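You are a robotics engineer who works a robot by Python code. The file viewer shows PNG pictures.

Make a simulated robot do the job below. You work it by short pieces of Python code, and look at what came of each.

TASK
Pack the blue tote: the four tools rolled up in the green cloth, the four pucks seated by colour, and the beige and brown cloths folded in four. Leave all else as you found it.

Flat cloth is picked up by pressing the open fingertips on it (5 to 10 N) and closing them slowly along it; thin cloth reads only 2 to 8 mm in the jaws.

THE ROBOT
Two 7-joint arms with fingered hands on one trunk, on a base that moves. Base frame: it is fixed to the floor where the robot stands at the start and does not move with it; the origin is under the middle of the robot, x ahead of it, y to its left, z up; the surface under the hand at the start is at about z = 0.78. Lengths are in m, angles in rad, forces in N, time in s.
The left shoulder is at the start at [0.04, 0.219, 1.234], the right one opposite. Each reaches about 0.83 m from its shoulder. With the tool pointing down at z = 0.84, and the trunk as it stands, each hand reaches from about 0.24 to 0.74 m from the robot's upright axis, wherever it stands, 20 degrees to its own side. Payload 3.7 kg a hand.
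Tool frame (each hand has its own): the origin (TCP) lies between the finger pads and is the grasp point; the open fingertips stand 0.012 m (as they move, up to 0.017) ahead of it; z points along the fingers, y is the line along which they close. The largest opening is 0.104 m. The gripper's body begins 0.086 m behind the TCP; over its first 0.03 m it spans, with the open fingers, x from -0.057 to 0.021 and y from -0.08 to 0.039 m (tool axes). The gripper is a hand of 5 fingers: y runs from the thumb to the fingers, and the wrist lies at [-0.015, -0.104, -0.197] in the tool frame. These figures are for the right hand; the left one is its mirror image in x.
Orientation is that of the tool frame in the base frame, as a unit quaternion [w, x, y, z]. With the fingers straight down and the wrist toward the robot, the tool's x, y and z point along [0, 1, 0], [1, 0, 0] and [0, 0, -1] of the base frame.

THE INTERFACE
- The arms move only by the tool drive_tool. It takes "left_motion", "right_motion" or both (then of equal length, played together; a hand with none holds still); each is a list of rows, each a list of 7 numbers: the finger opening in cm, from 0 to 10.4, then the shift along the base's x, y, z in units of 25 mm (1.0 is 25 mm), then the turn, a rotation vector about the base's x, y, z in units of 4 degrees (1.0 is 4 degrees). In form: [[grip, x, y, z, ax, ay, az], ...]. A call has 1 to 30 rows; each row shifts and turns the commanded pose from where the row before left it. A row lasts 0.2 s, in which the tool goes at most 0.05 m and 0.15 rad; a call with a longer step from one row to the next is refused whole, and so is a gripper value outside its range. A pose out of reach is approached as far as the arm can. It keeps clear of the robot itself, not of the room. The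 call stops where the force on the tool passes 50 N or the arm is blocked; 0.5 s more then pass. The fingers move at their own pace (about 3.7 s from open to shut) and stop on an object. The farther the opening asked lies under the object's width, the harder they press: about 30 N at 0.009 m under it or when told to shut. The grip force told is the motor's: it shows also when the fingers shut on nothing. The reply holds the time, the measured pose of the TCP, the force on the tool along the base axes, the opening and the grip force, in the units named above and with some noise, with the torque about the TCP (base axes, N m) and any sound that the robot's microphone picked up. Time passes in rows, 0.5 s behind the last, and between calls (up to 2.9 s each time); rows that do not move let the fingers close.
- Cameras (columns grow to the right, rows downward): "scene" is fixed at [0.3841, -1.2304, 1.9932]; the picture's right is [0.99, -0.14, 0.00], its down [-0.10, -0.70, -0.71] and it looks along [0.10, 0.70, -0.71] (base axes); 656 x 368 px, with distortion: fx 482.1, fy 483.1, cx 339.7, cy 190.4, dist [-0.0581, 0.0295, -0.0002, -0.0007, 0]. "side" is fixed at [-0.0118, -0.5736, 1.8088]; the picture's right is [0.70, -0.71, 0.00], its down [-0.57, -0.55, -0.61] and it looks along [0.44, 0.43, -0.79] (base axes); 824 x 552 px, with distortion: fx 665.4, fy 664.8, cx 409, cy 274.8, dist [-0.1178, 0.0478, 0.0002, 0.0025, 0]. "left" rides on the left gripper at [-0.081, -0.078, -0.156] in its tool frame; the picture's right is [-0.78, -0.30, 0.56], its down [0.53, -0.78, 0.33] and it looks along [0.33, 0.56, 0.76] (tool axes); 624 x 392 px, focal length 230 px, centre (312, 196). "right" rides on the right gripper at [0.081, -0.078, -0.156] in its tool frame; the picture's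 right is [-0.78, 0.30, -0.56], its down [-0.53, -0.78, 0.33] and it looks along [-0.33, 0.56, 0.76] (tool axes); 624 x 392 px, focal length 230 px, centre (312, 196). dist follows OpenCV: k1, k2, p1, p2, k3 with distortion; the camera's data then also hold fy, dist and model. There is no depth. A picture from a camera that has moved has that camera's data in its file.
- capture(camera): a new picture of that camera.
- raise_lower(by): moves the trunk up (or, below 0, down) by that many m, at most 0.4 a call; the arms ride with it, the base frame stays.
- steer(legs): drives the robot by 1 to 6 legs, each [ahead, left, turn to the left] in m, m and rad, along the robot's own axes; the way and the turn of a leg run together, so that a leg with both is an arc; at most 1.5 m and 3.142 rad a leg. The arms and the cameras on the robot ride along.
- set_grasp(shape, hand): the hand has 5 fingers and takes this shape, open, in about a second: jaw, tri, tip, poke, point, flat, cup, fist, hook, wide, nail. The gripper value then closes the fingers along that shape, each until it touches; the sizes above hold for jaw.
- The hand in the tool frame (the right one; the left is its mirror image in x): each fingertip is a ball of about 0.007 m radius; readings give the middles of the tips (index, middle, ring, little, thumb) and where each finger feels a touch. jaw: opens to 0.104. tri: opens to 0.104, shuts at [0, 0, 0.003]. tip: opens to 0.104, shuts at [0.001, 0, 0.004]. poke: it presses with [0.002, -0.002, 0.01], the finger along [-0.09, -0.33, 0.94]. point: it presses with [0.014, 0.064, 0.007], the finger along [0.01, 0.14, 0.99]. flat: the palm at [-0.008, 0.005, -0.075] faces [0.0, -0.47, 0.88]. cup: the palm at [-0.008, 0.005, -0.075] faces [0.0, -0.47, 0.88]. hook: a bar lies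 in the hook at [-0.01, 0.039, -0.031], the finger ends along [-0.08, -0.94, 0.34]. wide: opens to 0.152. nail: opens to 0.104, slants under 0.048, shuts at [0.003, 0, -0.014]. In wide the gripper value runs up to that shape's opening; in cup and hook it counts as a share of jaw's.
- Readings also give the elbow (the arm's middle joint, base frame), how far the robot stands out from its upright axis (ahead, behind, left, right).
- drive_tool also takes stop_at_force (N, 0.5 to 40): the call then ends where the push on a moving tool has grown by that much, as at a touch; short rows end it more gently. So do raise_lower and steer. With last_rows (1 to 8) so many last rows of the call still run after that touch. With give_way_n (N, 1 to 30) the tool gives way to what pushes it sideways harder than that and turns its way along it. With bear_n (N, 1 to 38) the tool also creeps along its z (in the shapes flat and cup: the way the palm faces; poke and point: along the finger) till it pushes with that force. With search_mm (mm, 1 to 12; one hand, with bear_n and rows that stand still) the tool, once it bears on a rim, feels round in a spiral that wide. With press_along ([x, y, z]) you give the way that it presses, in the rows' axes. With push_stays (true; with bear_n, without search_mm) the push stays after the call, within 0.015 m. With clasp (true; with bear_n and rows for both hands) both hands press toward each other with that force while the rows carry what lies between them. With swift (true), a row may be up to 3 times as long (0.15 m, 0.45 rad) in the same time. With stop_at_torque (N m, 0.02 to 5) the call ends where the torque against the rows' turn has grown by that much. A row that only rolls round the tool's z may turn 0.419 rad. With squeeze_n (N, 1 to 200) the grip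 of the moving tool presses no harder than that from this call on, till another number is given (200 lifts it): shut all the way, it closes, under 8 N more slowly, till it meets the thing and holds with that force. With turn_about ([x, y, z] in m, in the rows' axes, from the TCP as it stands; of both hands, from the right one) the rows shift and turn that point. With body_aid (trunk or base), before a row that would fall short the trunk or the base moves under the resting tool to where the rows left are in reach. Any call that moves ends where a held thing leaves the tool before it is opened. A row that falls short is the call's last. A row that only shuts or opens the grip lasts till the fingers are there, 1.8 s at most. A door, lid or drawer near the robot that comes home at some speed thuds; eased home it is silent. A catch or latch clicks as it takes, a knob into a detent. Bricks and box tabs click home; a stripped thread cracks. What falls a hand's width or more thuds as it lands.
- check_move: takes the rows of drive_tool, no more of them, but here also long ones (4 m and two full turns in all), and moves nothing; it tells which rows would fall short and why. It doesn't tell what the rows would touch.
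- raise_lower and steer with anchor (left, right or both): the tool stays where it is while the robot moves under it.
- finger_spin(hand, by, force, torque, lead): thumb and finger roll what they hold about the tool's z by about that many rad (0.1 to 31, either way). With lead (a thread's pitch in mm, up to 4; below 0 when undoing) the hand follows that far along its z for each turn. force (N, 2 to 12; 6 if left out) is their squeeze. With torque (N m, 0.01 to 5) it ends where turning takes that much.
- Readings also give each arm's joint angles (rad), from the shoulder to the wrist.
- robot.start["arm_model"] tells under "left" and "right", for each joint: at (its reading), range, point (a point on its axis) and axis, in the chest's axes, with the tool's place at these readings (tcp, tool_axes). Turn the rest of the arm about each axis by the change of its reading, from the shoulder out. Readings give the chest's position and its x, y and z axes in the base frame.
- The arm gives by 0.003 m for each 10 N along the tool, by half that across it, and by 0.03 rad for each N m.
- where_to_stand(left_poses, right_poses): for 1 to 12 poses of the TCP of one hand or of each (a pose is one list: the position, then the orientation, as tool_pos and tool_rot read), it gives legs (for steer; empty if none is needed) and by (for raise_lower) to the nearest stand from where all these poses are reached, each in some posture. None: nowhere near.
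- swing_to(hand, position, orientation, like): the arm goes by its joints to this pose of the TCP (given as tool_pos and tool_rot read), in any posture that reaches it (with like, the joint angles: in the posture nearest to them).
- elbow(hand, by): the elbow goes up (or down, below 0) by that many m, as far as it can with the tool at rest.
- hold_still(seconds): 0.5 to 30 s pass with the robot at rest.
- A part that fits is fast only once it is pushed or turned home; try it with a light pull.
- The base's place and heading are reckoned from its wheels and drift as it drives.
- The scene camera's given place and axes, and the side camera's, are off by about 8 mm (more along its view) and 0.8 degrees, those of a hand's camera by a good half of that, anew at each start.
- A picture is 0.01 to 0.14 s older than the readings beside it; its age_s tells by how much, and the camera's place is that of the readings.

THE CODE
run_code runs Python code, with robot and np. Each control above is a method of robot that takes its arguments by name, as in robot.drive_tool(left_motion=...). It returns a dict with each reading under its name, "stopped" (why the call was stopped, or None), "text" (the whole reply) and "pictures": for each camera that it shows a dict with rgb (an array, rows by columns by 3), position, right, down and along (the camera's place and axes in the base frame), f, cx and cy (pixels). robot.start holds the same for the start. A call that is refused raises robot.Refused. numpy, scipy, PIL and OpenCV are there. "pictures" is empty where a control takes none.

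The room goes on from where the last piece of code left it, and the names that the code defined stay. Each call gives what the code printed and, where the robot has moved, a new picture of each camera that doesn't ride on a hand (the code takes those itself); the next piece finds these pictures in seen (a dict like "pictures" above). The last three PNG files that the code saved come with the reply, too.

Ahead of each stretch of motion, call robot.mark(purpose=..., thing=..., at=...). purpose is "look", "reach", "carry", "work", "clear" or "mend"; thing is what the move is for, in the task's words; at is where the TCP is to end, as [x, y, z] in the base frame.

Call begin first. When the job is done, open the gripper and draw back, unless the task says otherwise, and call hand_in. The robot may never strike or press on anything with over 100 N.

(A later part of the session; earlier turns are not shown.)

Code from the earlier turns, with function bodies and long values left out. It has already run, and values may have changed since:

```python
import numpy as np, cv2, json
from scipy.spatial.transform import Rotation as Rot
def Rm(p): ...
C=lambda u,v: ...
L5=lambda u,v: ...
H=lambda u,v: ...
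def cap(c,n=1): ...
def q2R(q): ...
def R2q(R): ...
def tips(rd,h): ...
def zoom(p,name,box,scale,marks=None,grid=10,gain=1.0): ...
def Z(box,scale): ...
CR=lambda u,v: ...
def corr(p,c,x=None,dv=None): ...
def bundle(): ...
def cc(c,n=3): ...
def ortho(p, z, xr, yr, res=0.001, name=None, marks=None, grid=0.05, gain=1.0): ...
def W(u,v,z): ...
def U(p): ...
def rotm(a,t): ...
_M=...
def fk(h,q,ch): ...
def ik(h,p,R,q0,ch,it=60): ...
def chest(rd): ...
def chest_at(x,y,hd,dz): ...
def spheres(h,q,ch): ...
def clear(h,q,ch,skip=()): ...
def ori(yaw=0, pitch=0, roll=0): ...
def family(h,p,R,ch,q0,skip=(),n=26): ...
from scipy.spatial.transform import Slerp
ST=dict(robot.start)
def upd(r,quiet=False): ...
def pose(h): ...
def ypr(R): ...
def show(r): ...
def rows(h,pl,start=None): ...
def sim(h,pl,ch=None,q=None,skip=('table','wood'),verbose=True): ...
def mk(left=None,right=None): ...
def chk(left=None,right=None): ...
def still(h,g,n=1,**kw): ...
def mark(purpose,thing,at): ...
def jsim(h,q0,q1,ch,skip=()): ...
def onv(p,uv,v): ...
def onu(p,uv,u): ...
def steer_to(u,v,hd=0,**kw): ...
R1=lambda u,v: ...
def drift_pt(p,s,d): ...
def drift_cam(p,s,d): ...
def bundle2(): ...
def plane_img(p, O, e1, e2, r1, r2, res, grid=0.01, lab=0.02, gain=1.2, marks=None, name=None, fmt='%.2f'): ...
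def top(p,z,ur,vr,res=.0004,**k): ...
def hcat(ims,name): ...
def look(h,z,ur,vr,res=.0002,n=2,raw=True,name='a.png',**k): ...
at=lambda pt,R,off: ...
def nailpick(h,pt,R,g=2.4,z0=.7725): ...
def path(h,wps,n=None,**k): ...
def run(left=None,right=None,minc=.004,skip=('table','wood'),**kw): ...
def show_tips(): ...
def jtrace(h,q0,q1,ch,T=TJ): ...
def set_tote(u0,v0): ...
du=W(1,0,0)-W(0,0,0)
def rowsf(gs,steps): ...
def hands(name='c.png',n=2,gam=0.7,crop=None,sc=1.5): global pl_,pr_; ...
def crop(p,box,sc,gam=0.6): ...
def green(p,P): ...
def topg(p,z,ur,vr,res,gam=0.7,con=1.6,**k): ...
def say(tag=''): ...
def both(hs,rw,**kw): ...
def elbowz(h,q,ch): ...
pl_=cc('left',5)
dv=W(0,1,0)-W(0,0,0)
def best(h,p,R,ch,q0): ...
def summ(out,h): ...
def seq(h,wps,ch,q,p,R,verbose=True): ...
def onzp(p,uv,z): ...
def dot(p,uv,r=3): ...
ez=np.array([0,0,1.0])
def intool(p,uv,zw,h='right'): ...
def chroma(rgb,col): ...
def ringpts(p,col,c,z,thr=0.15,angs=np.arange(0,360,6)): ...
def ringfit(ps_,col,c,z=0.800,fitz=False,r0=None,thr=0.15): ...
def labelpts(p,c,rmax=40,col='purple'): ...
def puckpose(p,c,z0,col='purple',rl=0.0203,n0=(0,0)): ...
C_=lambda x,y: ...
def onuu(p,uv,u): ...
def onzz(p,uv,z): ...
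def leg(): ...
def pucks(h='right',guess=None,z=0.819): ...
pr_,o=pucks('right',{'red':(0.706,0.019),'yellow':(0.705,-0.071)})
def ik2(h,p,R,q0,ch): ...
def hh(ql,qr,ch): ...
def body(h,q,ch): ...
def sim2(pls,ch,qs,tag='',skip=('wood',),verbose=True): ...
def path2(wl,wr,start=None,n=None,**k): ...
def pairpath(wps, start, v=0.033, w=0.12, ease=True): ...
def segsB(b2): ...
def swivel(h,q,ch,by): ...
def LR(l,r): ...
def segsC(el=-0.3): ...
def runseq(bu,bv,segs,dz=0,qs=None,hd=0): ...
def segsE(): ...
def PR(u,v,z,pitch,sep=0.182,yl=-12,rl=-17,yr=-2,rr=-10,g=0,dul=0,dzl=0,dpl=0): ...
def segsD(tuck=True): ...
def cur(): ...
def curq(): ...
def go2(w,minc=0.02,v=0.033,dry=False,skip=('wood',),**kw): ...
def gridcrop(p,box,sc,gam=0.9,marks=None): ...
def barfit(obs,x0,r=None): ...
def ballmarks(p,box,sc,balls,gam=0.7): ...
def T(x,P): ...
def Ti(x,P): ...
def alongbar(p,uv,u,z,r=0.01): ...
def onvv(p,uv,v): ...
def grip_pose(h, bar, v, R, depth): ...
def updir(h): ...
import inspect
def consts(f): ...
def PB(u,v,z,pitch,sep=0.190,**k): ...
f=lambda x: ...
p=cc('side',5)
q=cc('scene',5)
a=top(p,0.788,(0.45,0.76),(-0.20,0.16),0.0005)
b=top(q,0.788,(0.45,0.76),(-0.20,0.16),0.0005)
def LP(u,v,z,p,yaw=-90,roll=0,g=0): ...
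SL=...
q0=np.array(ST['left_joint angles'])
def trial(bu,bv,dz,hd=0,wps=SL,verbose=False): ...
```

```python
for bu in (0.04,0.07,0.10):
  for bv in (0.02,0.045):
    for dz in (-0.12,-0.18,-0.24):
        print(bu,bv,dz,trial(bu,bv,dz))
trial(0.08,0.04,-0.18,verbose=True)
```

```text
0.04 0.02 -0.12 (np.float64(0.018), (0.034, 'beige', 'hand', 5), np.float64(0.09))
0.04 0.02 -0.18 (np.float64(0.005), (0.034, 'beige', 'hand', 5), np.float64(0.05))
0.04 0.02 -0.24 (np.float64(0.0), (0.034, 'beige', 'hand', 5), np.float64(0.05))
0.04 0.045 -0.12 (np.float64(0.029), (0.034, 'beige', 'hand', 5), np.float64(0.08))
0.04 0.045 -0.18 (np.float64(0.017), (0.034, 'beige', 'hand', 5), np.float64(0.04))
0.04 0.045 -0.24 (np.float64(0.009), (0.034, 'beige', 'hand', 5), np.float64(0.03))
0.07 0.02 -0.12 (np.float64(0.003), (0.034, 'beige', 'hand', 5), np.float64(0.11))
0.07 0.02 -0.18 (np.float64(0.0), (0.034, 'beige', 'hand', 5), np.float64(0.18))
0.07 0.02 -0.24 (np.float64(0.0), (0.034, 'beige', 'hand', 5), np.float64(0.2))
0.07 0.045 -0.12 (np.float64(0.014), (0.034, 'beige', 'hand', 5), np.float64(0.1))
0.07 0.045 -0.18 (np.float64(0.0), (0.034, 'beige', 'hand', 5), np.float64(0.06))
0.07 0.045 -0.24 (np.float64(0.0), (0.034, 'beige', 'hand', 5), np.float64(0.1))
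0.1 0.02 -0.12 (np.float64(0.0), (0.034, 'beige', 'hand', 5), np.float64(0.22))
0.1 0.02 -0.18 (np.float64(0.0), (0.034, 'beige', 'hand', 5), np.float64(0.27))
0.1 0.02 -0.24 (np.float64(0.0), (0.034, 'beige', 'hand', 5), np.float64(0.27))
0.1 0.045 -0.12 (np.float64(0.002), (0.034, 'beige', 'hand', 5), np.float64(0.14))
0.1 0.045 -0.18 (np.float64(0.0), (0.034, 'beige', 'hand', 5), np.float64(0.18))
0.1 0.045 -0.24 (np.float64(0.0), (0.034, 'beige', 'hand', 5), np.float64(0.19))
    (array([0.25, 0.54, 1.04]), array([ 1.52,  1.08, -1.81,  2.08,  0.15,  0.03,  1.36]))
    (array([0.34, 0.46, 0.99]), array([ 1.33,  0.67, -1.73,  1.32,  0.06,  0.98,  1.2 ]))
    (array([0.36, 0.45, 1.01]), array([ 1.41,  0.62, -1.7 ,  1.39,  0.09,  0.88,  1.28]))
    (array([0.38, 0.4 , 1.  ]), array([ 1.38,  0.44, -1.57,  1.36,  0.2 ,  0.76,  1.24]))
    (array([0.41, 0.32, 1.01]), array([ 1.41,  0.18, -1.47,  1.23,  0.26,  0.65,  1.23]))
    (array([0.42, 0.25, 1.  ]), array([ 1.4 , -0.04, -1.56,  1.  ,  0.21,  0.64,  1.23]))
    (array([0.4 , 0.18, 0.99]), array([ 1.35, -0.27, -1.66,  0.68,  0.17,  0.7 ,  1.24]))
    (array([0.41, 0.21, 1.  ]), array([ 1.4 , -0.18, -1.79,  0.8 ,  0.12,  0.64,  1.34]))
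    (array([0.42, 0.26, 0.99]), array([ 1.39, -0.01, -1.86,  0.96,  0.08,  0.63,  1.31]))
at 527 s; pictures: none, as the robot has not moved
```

```python
def HP(l=None,r=None):
    d={}
    if l is not None: d['left']=(W(*l[:3]),ori(*l[3:6]),l[6])
    if r is not None: d['right']=(W(*r[:3]),ori(*r[3:6]),r[6])
    return d
BU,BV,DZ=0.075,0.032,-0.17
b=ST['robot x, y, heading']; bu,bv=U([b[0],b[1],0])[:2]
ddu,ddv=BU-bu,BV-bv
wd=[HP((0.512,0.10,0.885,-12,34,-17,2.4),(0.505,-0.09,0.85,-2,34,-10,2.4)),
    HP((0.485,0.17,0.905,-45,40,-8,3.2),(0.43,-0.08,0.895,-1,46,-5,2.4)),
    HP((0.563-ddu,0.150-ddv,0.885,-90,48,0,4.0),(0.405-ddu,-0.175-ddv,0.90,0,62,0,2.4))]
def simall(wd,bu,bv,BU,BV,DZ,dz0=0):
    b=W(bu,bv,0); ch=chest_at(b[0],b[1],-0.004,dz0)
    qs=curq(); 
    qs=sim2(pairpath(wd,cur()),ch,qs,'wd')
    P={h:fk(h,qs[h],ch)[:2] for h in qs}
    for d in np.linspace(dz0,DZ,8)[1:]:
        ch=chest_at(b[0],b[1],-0.004,d)
        for h in qs: qs[h]=ik2(h,P[h][0],P[h][1],qs[h],ch)[0]
    for h in qs: print(' low',h,np.linalg.norm(fk(h,qs[h],ch)[0]-P[h][0]).round(4),qs[h].round(2),U(fk(h,qs[h],ch)[2][3]).round(2),clear(h,qs[h],ch,skip=('wood',)))
    b=W(BU,BV,0); ch=chest_at(b[0],b[1],-0.004,DZ)
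    for h in qs: print(' steered',h,U(fk(h,qs[h],ch)[0]).round(3),U(fk(h,qs[h],ch)[2][3]).round(2),clear(h,qs[h],ch,skip=('wood',)))
    st={h:fk(h,qs[h],ch)[:2]+(0,) for h in qs}
    w=[{'left':LP(*x),'right':st['right']} for x in SL]
    return sim2(pairpath(w,st),ch,qs,'SL',skip=('wood','toteL'))
print({k:len(v) for k,v in cur().items()})
simall(wd,bu,bv,BU,BV,DZ)
```

```text
{'left': 2, 'right': 2}
wd 14 hh (0.047, 'cam', 'cam', 0)
     l (0.091, 'toteL', 'knuckle', 0) err 0.000 body 0.122 lim 0.67 elb [0.22 0.51 1.05] [ 0.86  0.51 -1.14  0.84 -0.5   1.34  1.21]
     r (0.041, 'toteN', 'hand', 0) err 0.000 body 0.038 lim 0.35 elb [-0.12 -0.24  1.02] [-0.75  0.52 -0.35  2.1  -2.07 -0.81  2.25]
 low left 0.0 [ 1.05  0.74 -1.11  1.31 -0.48  1.15  1.6 ] [0.22 0.57 0.95] (0.115, 'table', 'wrist')
 low right 0.0417 [-0.83  0.58 -0.22  2.48 -1.82 -0.7   1.96] [-0.13 -0.26  0.87] (0.082, 'wbox', 'elbow')
 steered left [0.563 0.15  0.885] [0.3  0.47 0.95] (0.101, 'table', 'wrist')
 steered right [ 0.416 -0.177  0.86 ] [-0.04 -0.36  0.87] (-0.037, 'wbox', 'elbow')
SL 26 hh (0.121, 'cam', 'knuckle', 18)
     l (0.034, 'beige', 'hand', 14) err 0.000 body 0.128 lim 0.13 elb [0.39 0.26 0.95] [ 1.18  0.01 -1.47  0.92 -0.54  0.71  1.6 ]
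     r (-0.037, 'wbox', 'elbow', 0) err 0.000 body -0.003 lim 0.03 elb [-0.04 -0.36  0.87] [-0.83  0.58 -0.22  2.48 -1.82 -0.7   1.96]
at 527 s; pictures: none, as the robot has not moved
```

```python
def RY(p,beta,yaw=-90): return ori(yaw,p,0)@Rot.from_euler('y',np.radians(beta)).as_matrix()
R_=RY(50,25); print('wrist offset',(U(R_@np.array([0.015,-0.104,-0.197]))-U(np.zeros(3))).round(3),'cam',(U(R_@np.array([-0.081,-0.078,-0.156]))).round(3))
def LP(u,v,z,p,beta=25,g=0): return (W(u,v,z),RY(p,beta),g)
SL0=[(0.566,0.099,0.845,50),(0.57,0.06,0.90,52),(0.575,-0.03,0.965,60),(0.58,-0.13,1.03,62),(0.583,-0.20,0.975,52),(0.583,-0.255,0.905,42),(0.583,-0.22,0.86,36),(0.583,-0.155,0.812,32)]
def trial(bu,bv,dz,beta,hd=0,verbose=False,SL0=SL0):
    b=W(bu,bv,0); ch=chest_at(b[0],b[1],np.radians(hd)-0.004,dz)
    q=q0.copy(); p0,R0_=fk('left',q,ch)[:2]
    pts=[(p0,R0_)]+[(W(0.53,0.14,0.89),ori(-45,40,-8))]+[LP(*w,beta)[:2] for w in SL0]
    worst=(9,);err=0;lim=9;bd=9;out=[]
    for i in range(len(pts)-1):
        sl=Slerp([0,1],Rot.from_matrix(np.array([pts[i][1],pts[i+1][1]])))
        for t in np.linspace(0,1,6)[1:]:
            p=pts[i][0]*(1-t)+pts[i+1][0]*t
            q=ik2('left',p,sl(t).as_matrix(),q,ch)[0]
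            if i>=1:
                e=np.linalg.norm(fk('left',q,ch)[0]-p); err=max(err,e)
                c=clear('left',q,ch,skip=('wood','toteL'))
                if c[0]<worst[0]: worst=c+(i,)
                rg=_M['left']['rg']; lim=min(lim,np.minimum(q-rg[:,0],rg[:,1]-q).min())
        out.append((U(fk('left',q,ch)[2][3]).round(2),q.round(2),clear('left',q,ch,skip=('wood','toteL'))))
    if verbose:
        for o in out: print('   ',o)
    return round(float(err),3),worst,round(float(lim),2)
for beta in (25,35):
 for bu in (0.08,0.12):
  for bv in (0.07,0.10):
    for dz in (0,-0.06):
        print(beta,bu,bv,dz,trial(bu,bv,dz,beta))
```

```text
wrist offset [-0.07   0.208  0.039] cam [-0.139  0.132  0.009]
25 0.08 0.07 0 (0.036, (0.023, 'toteN', 'cam', 8), 0.19)
25 0.08 0.07 -0.06 (0.012, (0.023, 'toteN', 'cam', 8), 0.15)
25 0.08 0.1 0 (0.061, (0.02, 'toteN', 'cam', 8), 0.18)
25 0.08 0.1 -0.06 (0.039, (0.023, 'toteN', 'cam', 8), 0.14)
25 0.12 0.07 0 (0.025, (0.023, 'toteN', 'cam', 8), 0.21)
25 0.12 0.07 -0.06 (0.0, (0.023, 'toteN', 'cam', 8), 0.17)
25 0.12 0.1 0 (0.065, (0.023, 'toteN', 'cam', 8), 0.03)
25 0.12 0.1 -0.06 (0.029, (0.023, 'toteN', 'cam', 8), 0.17)
35 0.08 0.07 0 (0.099, (-0.003, 'toteN', 'cam', 8), 0.23)
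35 0.08 0.07 -0.06 (0.022, (-0.003, 'toteN', 'cam', 8), 0.17)
35 0.08 0.1 0 (0.131, (-0.005, 'toteN', 'cam', 8), 0.18)
35 0.08 0.1 -0.06 (0.071, (-0.003, 'toteN', 'cam', 8), 0.16)
35 0.12 0.07 0 (0.047, (-0.003, 'toteN', 'cam', 8), 0.19)
35 0.12 0.07 -0.06 (0.008, (-0.003, 'toteN', 'cam', 8), 0.19)
35 0.12 0.1 0 (0.128, (0.002, 'toteN', 'cam', 8), 0.22)
35 0.12 0.1 -0.06 (0.046, (-0.003, 'toteN', 'cam', 8), 0.18)
at 527 s; pictures: none, as the robot has not moved
```

```python
SL1=[(0.566,0.099,0.845,50),(0.57,0.06,0.90,52),(0.575,-0.03,0.965,60),(0.58,-0.11,1.03,62),(0.583,-0.18,0.955,52),(0.583,-0.21,0.905,44),(0.583,-0.195,0.86,38),(0.583,-0.15,0.812,32)]
for beta in (12,22):
 for hd in (0,-10):
  for bu in (0.08,0.12):
   for bv in (0.07,0.11):
        print(beta,hd,bu,bv,trial(bu,bv,0,beta,hd,SL0=SL1),trial(bu,bv,-0.06,beta,hd,SL0=SL1))
```

```text
12 0 0.08 0.07 (0.016, (0.028, 'shelf', 'elbow', 6), 0.17) (0.0, (0.04, 'brk1', 'wrist', 4), 0.2)
12 0 0.08 0.11 (0.046, (0.019, 'shelf', 'elbow', 5), 0.16) (0.023, (0.039, 'brk1', 'wrist', 4), 0.13)
12 0 0.12 0.07 (0.001, (0.029, 'shelf', 'upper', 6), 0.22) (0.0, (0.041, 'brk1', 'wrist', 4), 0.29)
12 0 0.12 0.11 (0.031, (0.023, 'shelf', 'upper', 6), 0.19) (0.004, (0.04, 'brk1', 'wrist', 4), 0.15)
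12 -10 0.08 0.07 (0.0, (0.042, 'brk1', 'wrist', 4), 0.3) (0.0, (0.043, 'brk1', 'wrist', 4), 0.43)
12 -10 0.08 0.11 (0.0, (0.04, 'shelf', 'upper', 6), 0.22) (0.0, (0.042, 'brk1', 'wrist', 4), 0.3)
12 -10 0.12 0.07 (0.0, (0.044, 'brk1', 'wrist', 4), 0.34) (0.0, (0.046, 'brk1', 'hand', 4), 0.41)
12 -10 0.12 0.11 (0.0, (0.043, 'brk1', 'wrist', 4), 0.29) (0.0, (0.045, 'brk1', 'wrist', 4), 0.37)
22 0 0.08 0.07 (0.007, (0.032, 'toteN', 'cam', 8), 0.2) (0.0, (0.032, 'toteN', 'cam', 8), 0.25)
22 0 0.08 0.11 (0.039, (0.028, 'toteN', 'cam', 8), 0.19) (0.013, (0.032, 'toteN', 'cam', 8), 0.15)
22 0 0.12 0.07 (0.001, (0.032, 'toteN', 'cam', 8), 0.27) (0.0, (0.032, 'toteN', 'cam', 8), 0.32)
22 0 0.12 0.11 (0.025, (0.03, 'toteN', 'cam', 8), 0.21) (0.003, (0.032, 'toteN', 'cam', 8), 0.19)
22 -10 0.08 0.07 (0.0, (0.032, 'toteN', 'cam', 8), 0.34) (0.0, (0.032, 'toteN', 'cam', 8), 0.49)
22 -10 0.08 0.11 (0.0, (0.032, 'toteN', 'cam', 8), 0.27) (0.0, (0.032, 'toteN', 'cam', 8), 0.35)
22 -10 0.12 0.07 (0.0, (0.032, 'toteN', 'cam', 8), 0.37) (0.0, (0.032, 'toteN', 'cam', 8), 0.4)
22 -10 0.12 0.11 (0.0, (0.032, 'toteN', 'cam', 8), 0.31) (0.0, (0.017, 'shelf', 'upper', 8), 0.39)
at 527 s; pictures: none, as the robot has not moved
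```

```python
def chb(bu,bv,hd=0,dz=0):
    b=W(bu,bv,0); return chest_at(b[0],b[1],np.radians(hd),dz)
def ride(P,b0,b1):
    # pose that, held at base b0, becomes P at base b1 ; b=(u,v,hd deg)
    p0=W(b0[0],b0[1],0);p1=W(b1[0],b1[1],0)
    Rz=Rot.from_euler('z',np.radians(b0[2]-b1[2])).as_matrix()
    return (p0+Rz@(P[0]-p1),Rz@P[1])+tuple(P[2:])
def base():
    b=ST['robot x, y, heading']; u_,v_=U([b[0],b[1],0])[:2]; return (float(u_),float(v_),float(np.degrees(b[2])))
def rep(qs,ch,tag=''):
    for h in qs: print('  ',tag,h[0],U(fk(h,qs[h],ch)[0]).round(3),'elb',U(fk(h,qs[h],ch)[2][3]).round(2),qs[h].round(2),clear(h,qs[h],ch,skip=('wood',)))
def seg(w,ch,qs,tag,skip=('wood',),v=0.033):
    st={h:tuple(fk(h,qs[h],ch)[:2])+(0,) for h in qs}
    w=[{h:x.get(h,st[h]) for h in qs} for x in w]
    return sim2(pairpath(w,st,v=v),ch,qs,tag,skip=skip)
def simsteer(b0,b1,qs):
    worst={}
    for t in np.linspace(0,1,9):
        b=np.array(b0)*(1-t)+np.array(b1)*t; ch=chb(*b)
        for h in qs:
            c=clear(h,qs[h],ch,skip=('wood',))
            if h not in worst or c[0]<worst[h][0]: worst[h]=c
    print('  steer',worst); rep(qs,ch,'at'); return ch
B0=base(); B1=(0.08,0.11,-10)
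BETA=15
PRE=LP(0.563,0.155,0.885,48,BETA,4.0)
PARK=(W(0.57,-0.215,1.235),ori(-16,38,-12),3.8)
lp=ride(PRE,B0,B1); rp=ride(PARK,B0,B1)
print(U(lp[0]).round(3),ypr(lp[1]),U(rp[0]).round(3),ypr(rp[1]))
wd=[HP((0.512,0.10,0.885,-12,34,-17,2.4),(0.507,-0.09,0.85,-2,33,-10,2.4)),
    HP((0.49,0.18,0.905,-45,42,-8,3.2),(0.50,-0.085,1.0,-5,36,-12,3.0)),
    {'left':lp,'right':rp}]
qs=seg(wd,chb(*B0),curq(),'wd')
ch=simsteer(B0,B1,qs)
qs=seg([{'left':LP(*x,BETA)} for x in SL1],ch,qs,'SL',skip=('wood','toteL'))
```

```text
[0.457 0.263 0.885] [-80.2  48.   15. ] [ 0.527 -0.101  1.235] [ -6.2  38.  -12. ]
wd 16 hh (0.047, 'cam', 'cam', 0)
     l (0.093, 'toteL', 'hand', 0) err 0.000 body 0.121 lim 0.73 elb [0.12 0.57 1.02] [ 0.46  0.73 -0.83  1.42 -0.58  0.79  1.13]
     r (0.043, 'toteN', 'hand', 0) err 0.000 body 0.051 lim 0.15 elb [ 0.29 -0.12  1.04] [ 0.84  0.18 -0.13  2.25 -0.24 -1.82  0.06]
  steer {'left': (0.099, 'table', 'wrist'), 'right': (0.061, 'switch', 'upper')}
   at l [0.563 0.155 0.885] elb [0.28 0.51 1.02] [ 0.46  0.73 -0.83  1.42 -0.58  0.79  1.13] (0.099, 'table', 'wrist')
   at r [ 0.57  -0.215  1.235] elb [ 0.34 -0.19  1.04] [ 0.84  0.18 -0.13  2.25 -0.24 -1.82  0.06] (0.061, 'switch', 'upper')
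SL 24 hh (0.116, 'cam', 'upper', 17)
     l (0.045, 'brk1', 'wrist', 13) err 0.000 body 0.090 lim 0.23 elb [0.38 0.25 1.04] [ 0.9  -0.08 -1.47  0.72 -0.52  0.35  1.15]
     r (0.061, 'switch', 'upper', 0) err 0.000 body 0.136 lim 0.18 elb [ 0.34 -0.19  1.04] [ 0.84  0.18 -0.13  2.25 -0.24 -1.82  0.06]
at 527 s; pictures: none, as the robot has not moved
```

```python
mark('clear','brown cloth',W(0.505,-0.09,0.85))
Z=np.zeros(3)
stR=[0.003*dv,0.003*dv,Z,Z,Z,Z,-0.003*du+0.003*ez,-0.005*du+0.006*ez,-0.005*du+0.008*ez,-0.004*du+0.008*ez]
gR=[0,1.9,1.9,1.9,1.9,1.9,2.2,2.2,2.4,2.4]
stL=[-0.004*ez,-0.003*ez,Z,Z,Z,Z,-0.004*du+0.001*ez+0.001*dv,-0.006*du+0.004*ez+0.002*dv,-0.006*du+0.008*ez+0.003*dv,-0.004*du+0.010*ez+0.003*dv]
gL=[0,0,2.0,2.0,2.0,2.0,2.2,2.2,2.4,2.4]
both(['left','right'],{'left':rowsf(gL,stL),'right':rowsf(gR,stR)})
hands('c.png',2)
p=cc('side',2); q=cc('scene',2)
hcat([crop(p,(300,130,620,380),3.2),crop(q,(280,120,420,270),5.3)],'d.png')
```

```text
t 529.8 stopped: None | base [-0.0006, 0.1369, -0.004] chest z 1.2321
  left uvz [0.5079 0.1008 0.8766] ypr [-12.   32.3 -17.1] F [-0.2, -0.2, -0.1] w 0.0228 gf 0.0 elb [0.21 0.47 1.01] q [ 0.75  0.38 -1.4   1.67 -0.36 -0.74  1.59] (0.105, 'toteL', 'knuckle')
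  right uvz [ 0.5045 -0.0892  0.8491] ypr [-2.2 32.  -9.9] F [0.3, 0.0, -0.4] w 0.024 gf 0.1 elb [ 0.03 -0.15  0.92] q [-0.12  0.23 -0.17  1.94 -0.52 -0.74  0.61] (0.058, 'toteN', 'hand')
   {"left joints allow a turn about the tool's z of": [5.585, -1.571], "right joints allow a turn about the tool's z of": [0.349, -5.061], 'stops so far': '1, the hardest at 52 N'}
at 530 s; pictures: scene, side, c.png, d.png
```

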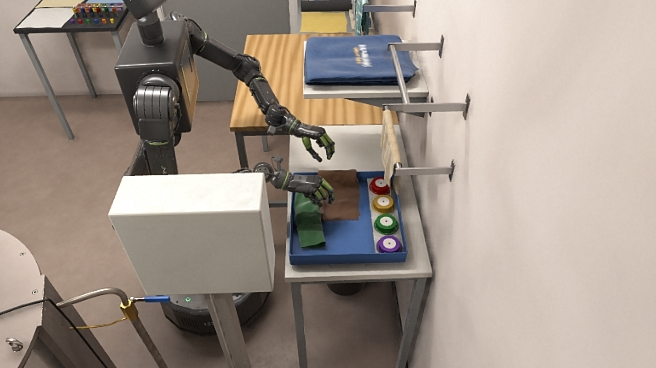

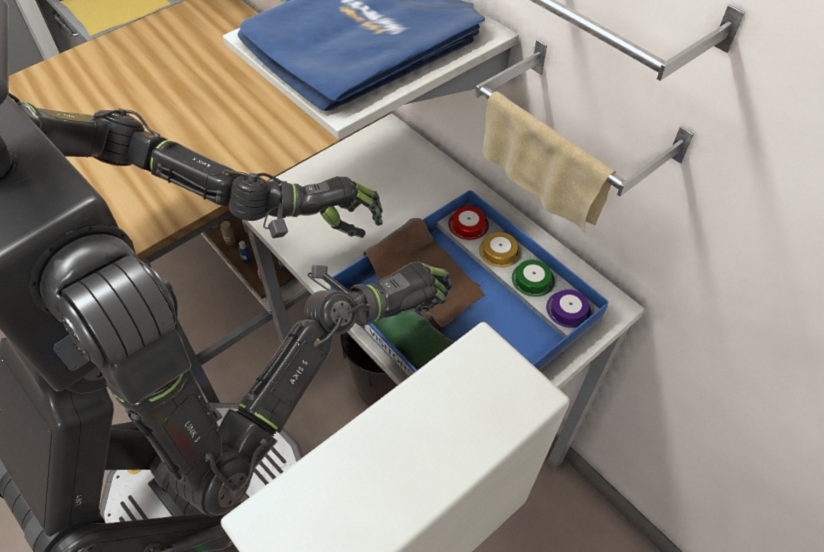

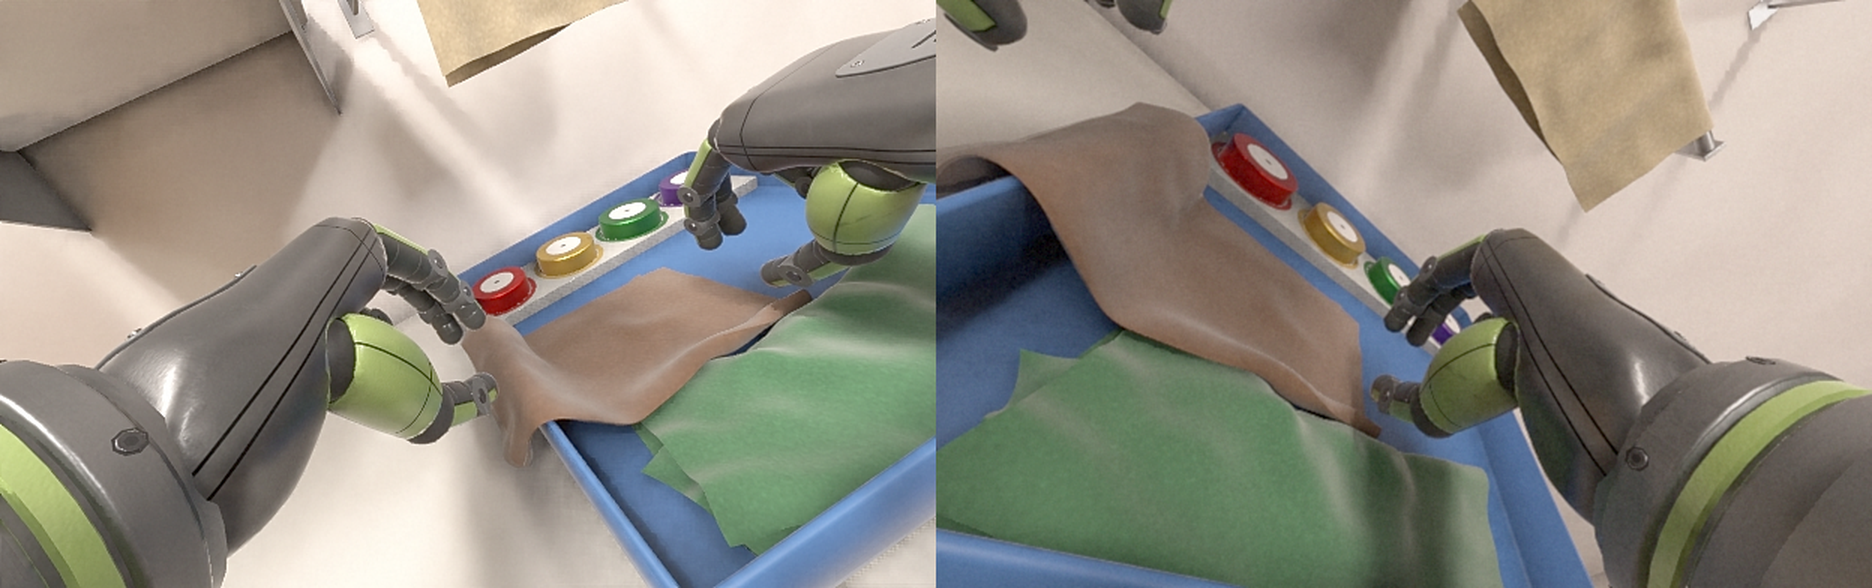

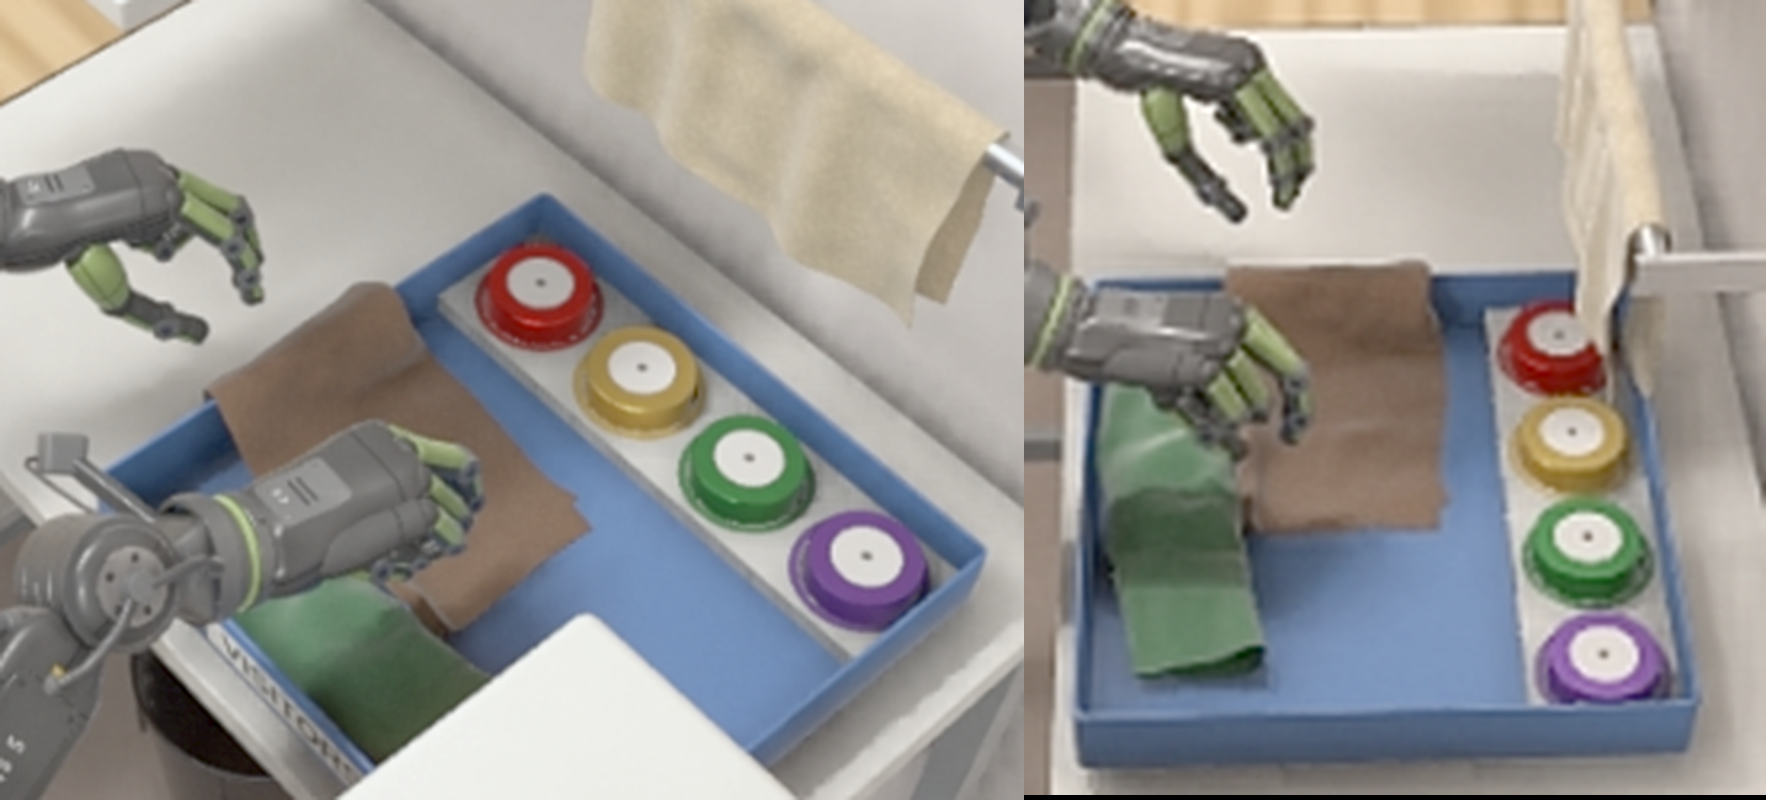

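```python
print(ST['t'],base())
for h in ['left','right']: print(h,U(pose(h)[0]).round(4))
hands('c.png',3)
PL1,PR1=pl_,pr_
hcat([crop(pl_,(290,190,420,330),6),crop(pr_,(0,50,200,190),5)],'d.png')
B0=base()
PRE=LP(0.556,0.160,0.885,48,BETA,4.0)
lp=ride(PRE,B0,B1); rp=ride(PARK,B0,B1)
wd=[HP((0.485,0.18,0.905,-45,42,-4,3.2),(0.50,-0.085,1.0,-5,35,-12,3.0)),{'left':lp,'right':rp}]
qs=seg(wd,chb(*B0),curq(),'wd')
ch=simsteer(B0,B1,qs)
```

```text
529.8 (-0.010862898782639331, 0.13646965754349255, -0.2291831180523293)
left [0.5079 0.1008 0.8766]
right [ 0.5045 -0.0892  0.8491]
wd 15 hh (0.045, 'cam', 'cam', 0)
     l (0.109, 'toteL', 'knuckle', 0) err 0.000 body 0.124 lim 0.76 elb [0.11 0.57 1.02] [ 0.42  0.73 -0.78  1.45 -0.62  0.8   1.15]
     r (0.043, 'shelf', 'cam', 10) err 0.000 body 0.052 lim 0.15 elb [ 0.29 -0.12  1.04] [ 0.84  0.18 -0.13  2.25 -0.24 -1.82  0.06]
  steer {'left': (0.099, 'table', 'wrist'), 'right': (0.061, 'switch', 'upper')}
   at l [0.556 0.16  0.885] elb [0.27 0.51 1.02] [ 0.42  0.73 -0.78  1.45 -0.62  0.8   1.15] (0.099, 'table', 'wrist')
   at r [ 0.57  -0.215  1.235] elb [ 0.34 -0.19  1.04] [ 0.84  0.18 -0.13  2.25 -0.24 -1.82  0.06] (0.061, 'switch', 'upper')
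at 530 s; pictures: c.png, d.png
```

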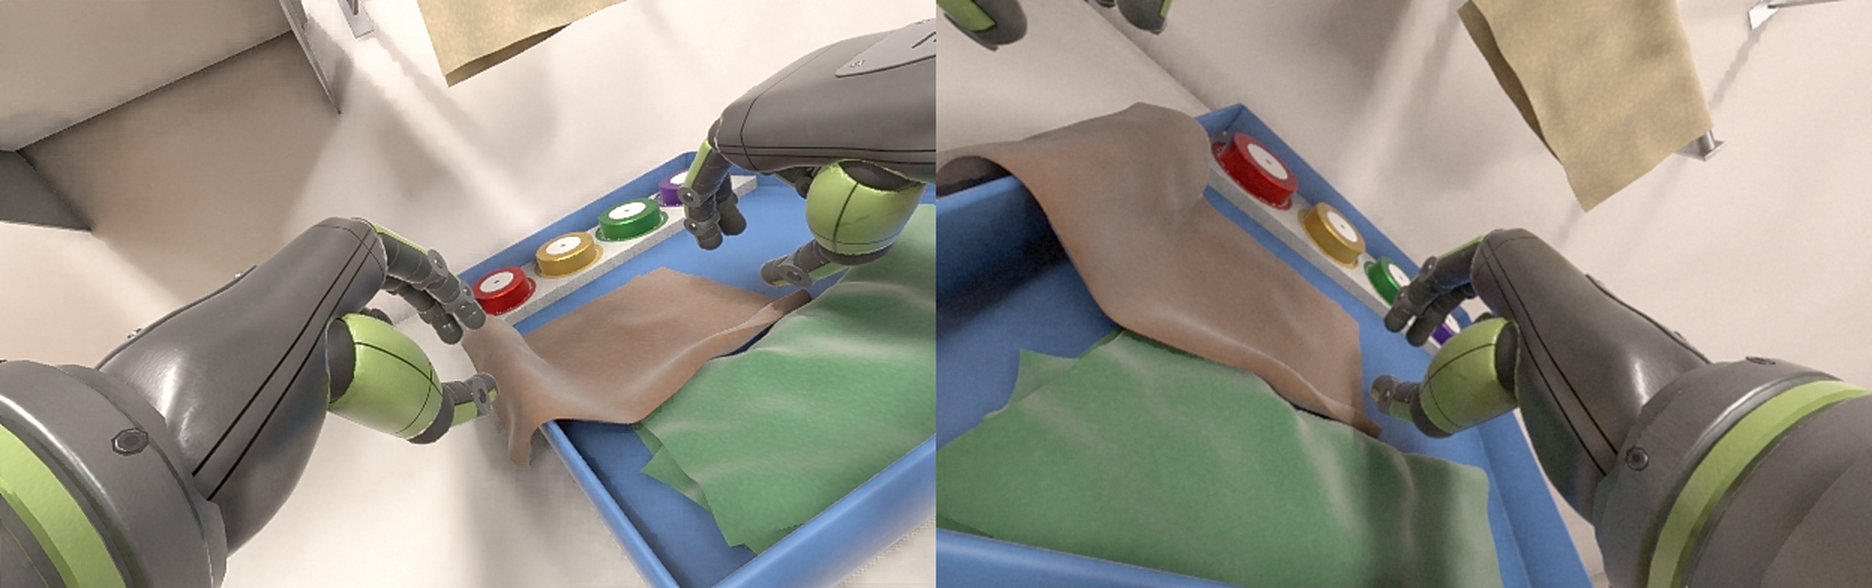

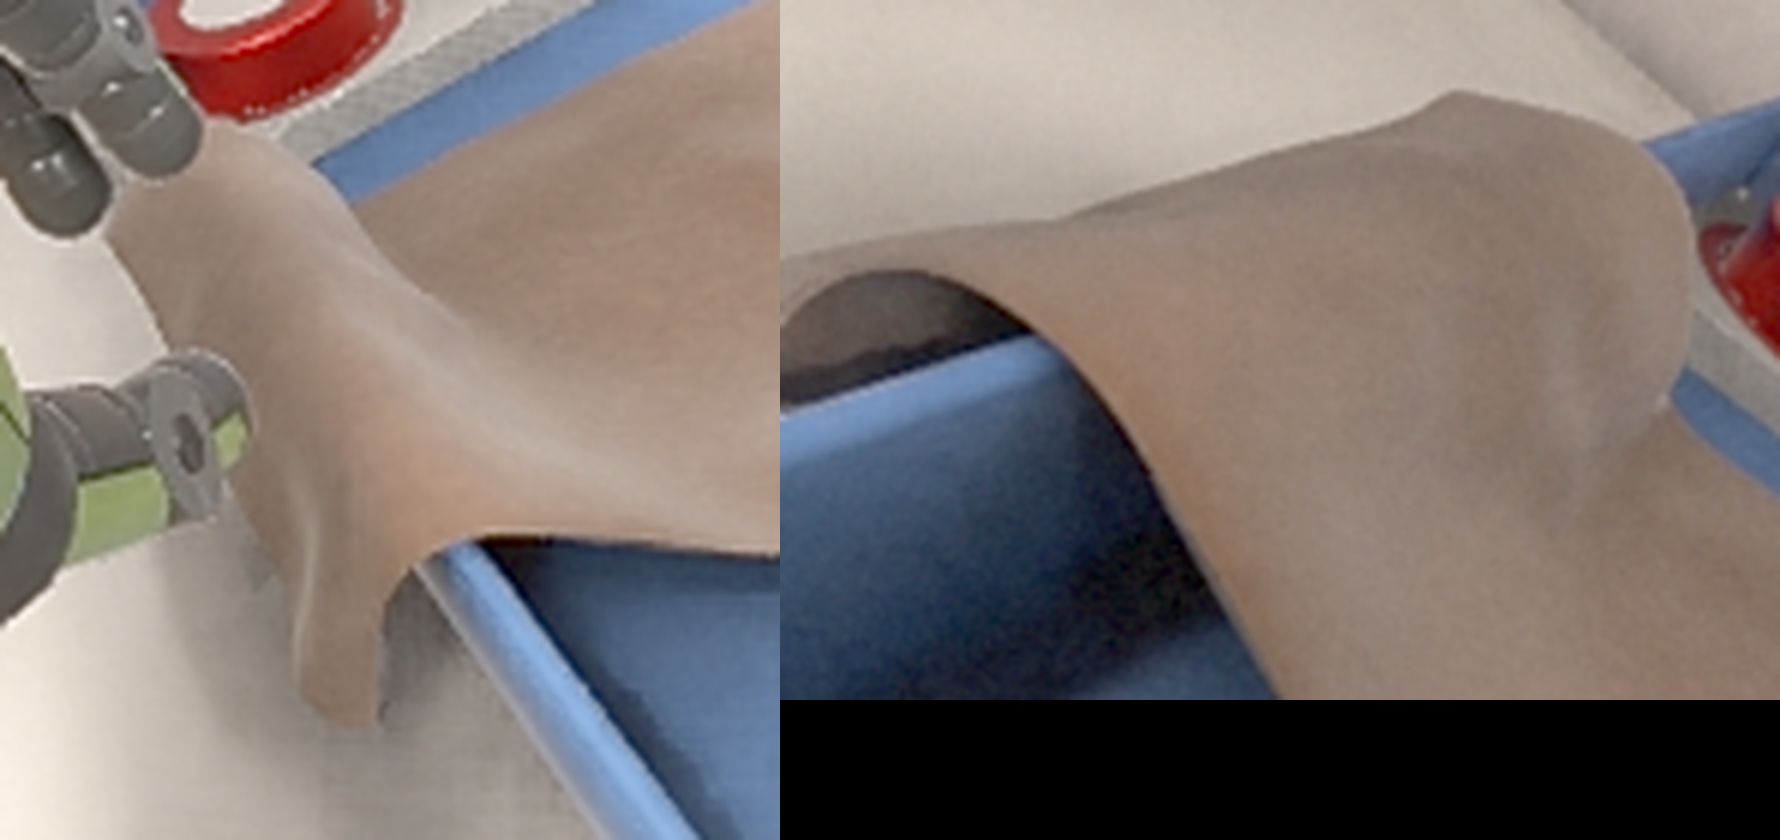

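```python
print(ST['t'],base())
assert abs(U(pose('right')[0])[2]-0.849)<0.005
wd[0]=HP((0.485,0.18,0.905,-45,42,-4,3.2),(0.495,-0.095,1.0,-5,35,-12,3.0))
mark('reach','brown cloth',W(0.556,0.16,0.885))
go2(wd,v=0.03)
hands('c.png',2)
```

```text
529.8 (-0.010862898782639331, 0.13646965754349255, -0.2291831180523293)
sim 17 hh (0.045, 'cam', 'cam', 0)
     l (0.105, 'toteL', 'knuckle', 0) err 0.000 body 0.123 lim 0.76 elb [0.11 0.57 1.02] [ 0.42  0.74 -0.79  1.46 -0.61  0.79  1.15]
     r (0.048, 'shelf', 'cam', 12) err 0.000 body 0.062 lim 0.13 elb [ 0.3  -0.13  1.04] [ 0.85  0.22 -0.14  2.26 -0.21 -1.84  0.09]
 check: ['every row is in reach']
t 534.8 stopped: None | base [-0.0006, 0.1369, -0.004] chest z 1.2327
  left uvz [0.4498 0.2674 0.8856] ypr [-80.3  47.7  15.3] F [0.4, 0.1, 0.1] w 0.0374 gf 0.0 elb [0.11 0.57 1.02] q [ 0.43  0.75 -0.81  1.48 -0.59  0.78  1.14] (0.165, 'shelf', 'knuckle')
  right uvz [ 0.5273 -0.1017  1.2352] ypr [ -6.1  38.  -11.9] F [0.1, -0.2, -0.3] w 0.0366 gf 0.0 elb [ 0.3  -0.13  1.04] q [ 0.85  0.22 -0.13  2.27 -0.21 -1.84  0.08] (0.069, 'shelf', 'cam')
   {"left joints allow a turn about the tool's z of": [3.84, -3.84], "right joints allow a turn about the tool's z of": [1.745, -4.189], 'stops so far': '1, the hardest at 52 N'}
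at 535 s; pictures: scene, side, c.png
```

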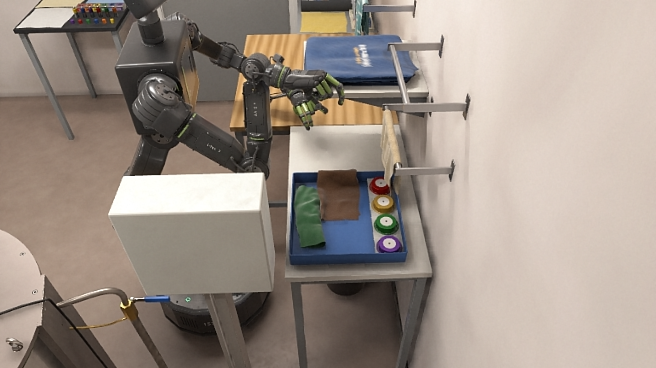

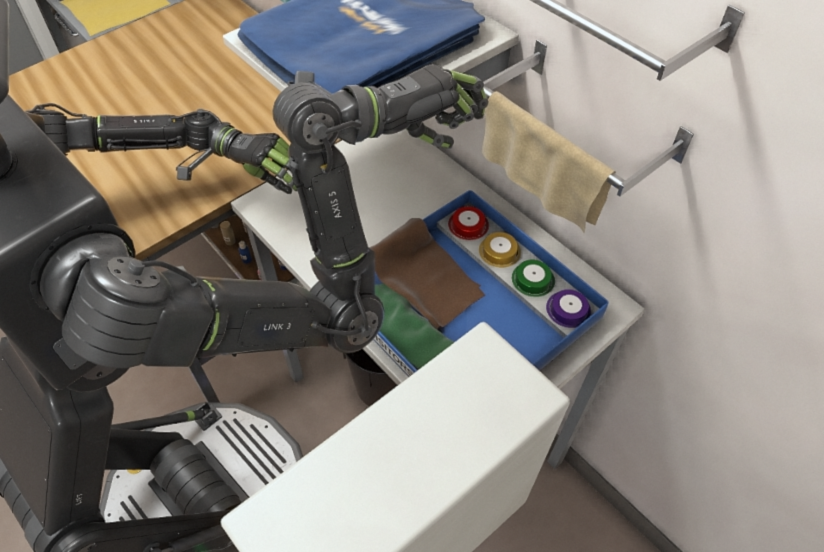

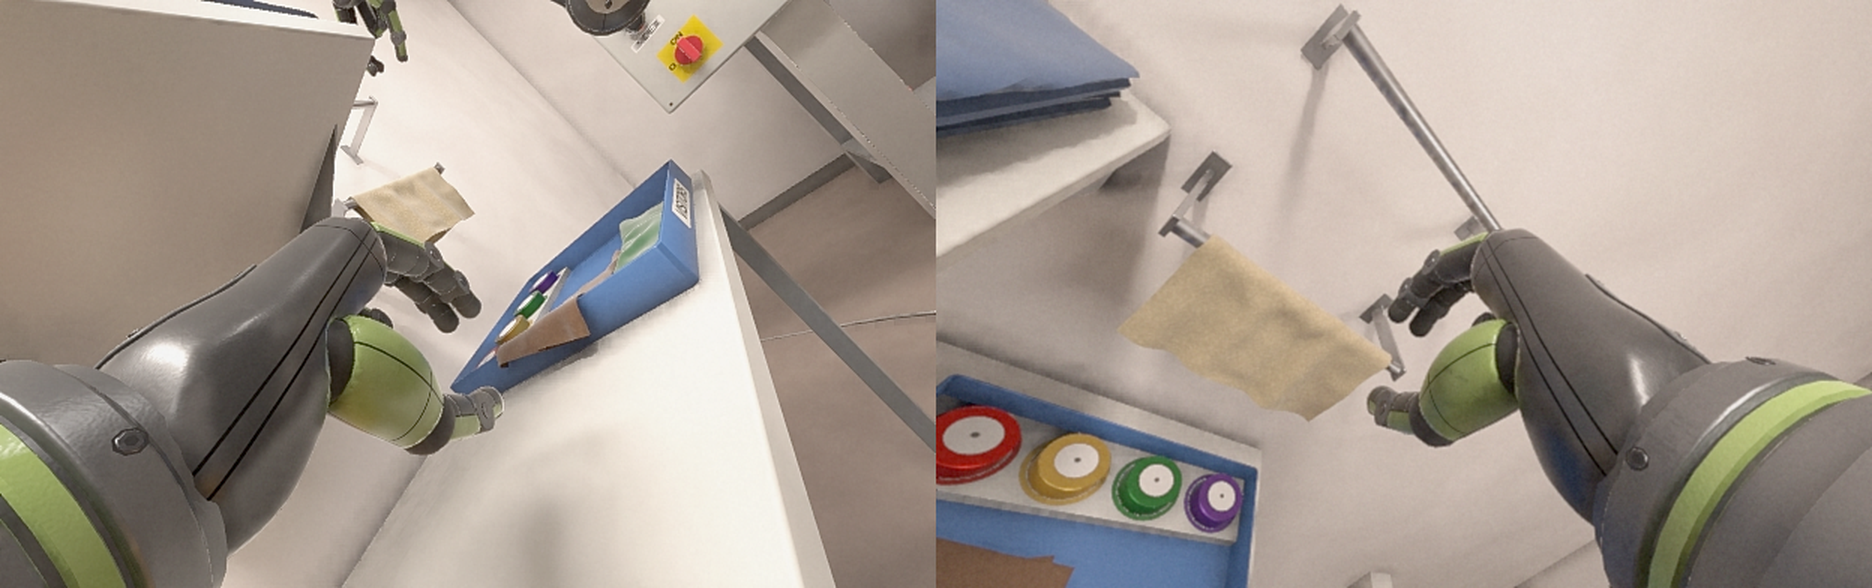

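```python
PL2=cc('left',4); PR2=cc('right',3)
def drive(u,v,hd,**kw):
    x,y,h=ST['robot x, y, heading']; t=W(u,v,0); d=np.array([t[0]-x,t[1]-y]); dh=np.radians(hd)-h
    a=h+dh/2; k=1 if abs(dh)<1e-4 else (dh/2)/np.sin(dh/2)
    leg=[float(k*(np.cos(a)*d[0]+np.sin(a)*d[1])),float(k*(-np.sin(a)*d[0]+np.cos(a)*d[1])),float(dh)]
    print('leg',np.round(leg,3))
    upd(robot.steer(legs=[leg],**kw))
simsteer(base(),B1,curq())
mark('reach','brown cloth',W(0.556,0.16,0.885))
drive(*B1)
print(base())
hands('c.png',3)
```

```text
steer {'left': (0.103, 'table', 'wrist'), 'right': (0.055, 'switch', 'upper')}
   at l [0.554 0.159 0.889] elb [0.27 0.52 1.02] [ 0.43  0.75 -0.81  1.48 -0.59  0.78  1.14] (0.103, 'table', 'wrist')
   at r [ 0.564 -0.218  1.24 ] elb [ 0.34 -0.2   1.04] [ 0.85  0.22 -0.13  2.27 -0.21 -1.84  0.08] (0.055, 'switch', 'upper')
leg [ 0.091 -0.025 -0.171]
t 536.6 stopped: None | base [0.091, 0.1054, -0.177] chest z 1.2327
  left uvz [0.5562 0.1569 0.8853] ypr [-90.   47.8  14.7] F [-0.1, 0.1, -0.1] w 0.0374 gf 0.0 elb [0.28 0.52 1.02] q [ 0.43  0.75 -0.81  1.48 -0.59  0.77  1.14] (0.129, 'brk2', 'wrist')
  right uvz [ 0.5687 -0.2187  1.234 ] ypr [-15.8  38.2 -12.5] F [0.1, 0.5, 0.0] w 0.0366 gf 0.0 elb [ 0.34 -0.2   1.04] q [ 0.84  0.22 -0.14  2.27 -0.21 -1.84  0.08] (0.055, 'switch', 'upper')
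   {'stops so far': '1, the hardest at 52 N'}
(0.0828410893432906, 0.11192637721474302, -10.14135297381557)
at 537 s; pictures: scene, side, c.png
```

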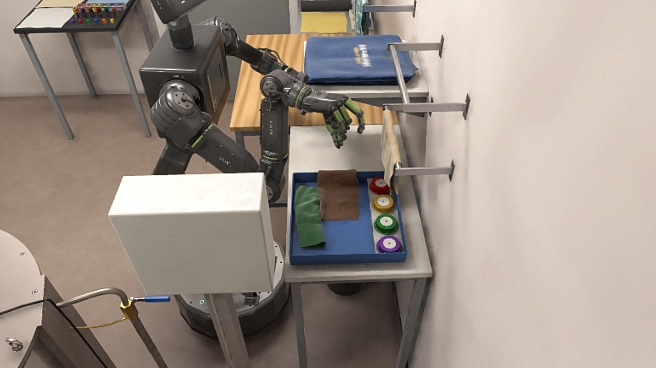

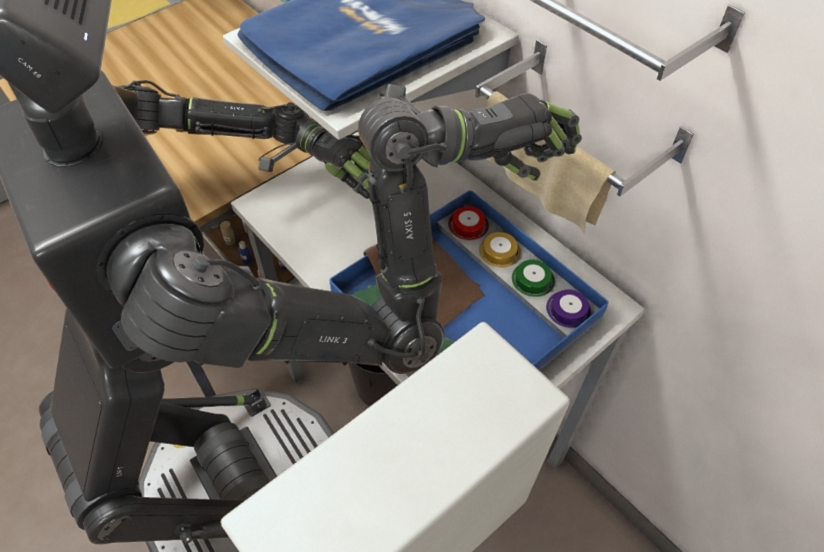

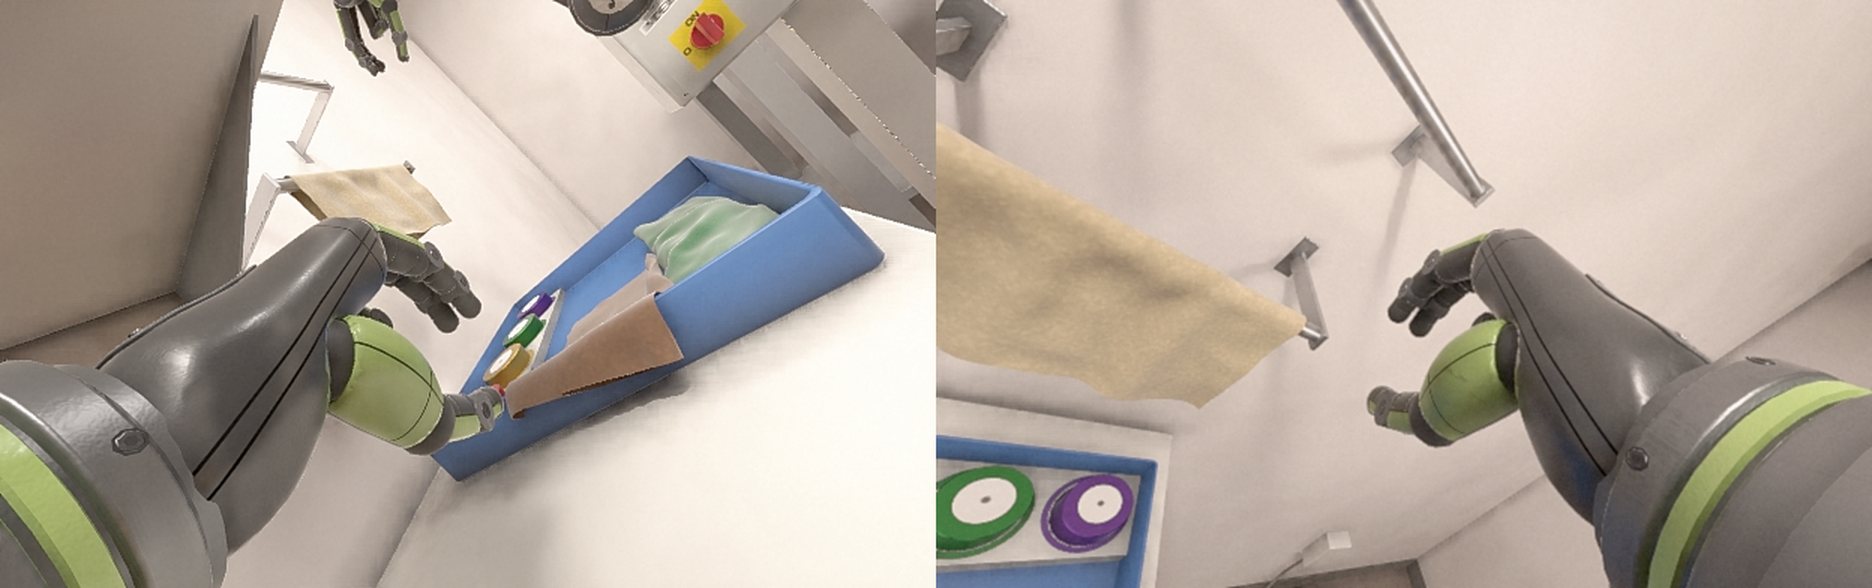

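```python
PL3=cc('left',5)
hcat([gridcrop(PL3,(320,170,480,300),7),gridcrop(PL2,(315,180,415,260),8)],'c.png')
hcat([gridcrop(PL3,(430,90,620,220),5),gridcrop(PL2,(410,95,490,205),7)],'d.png')
```

```text
at 537 s; pictures: c.png, d.png
```

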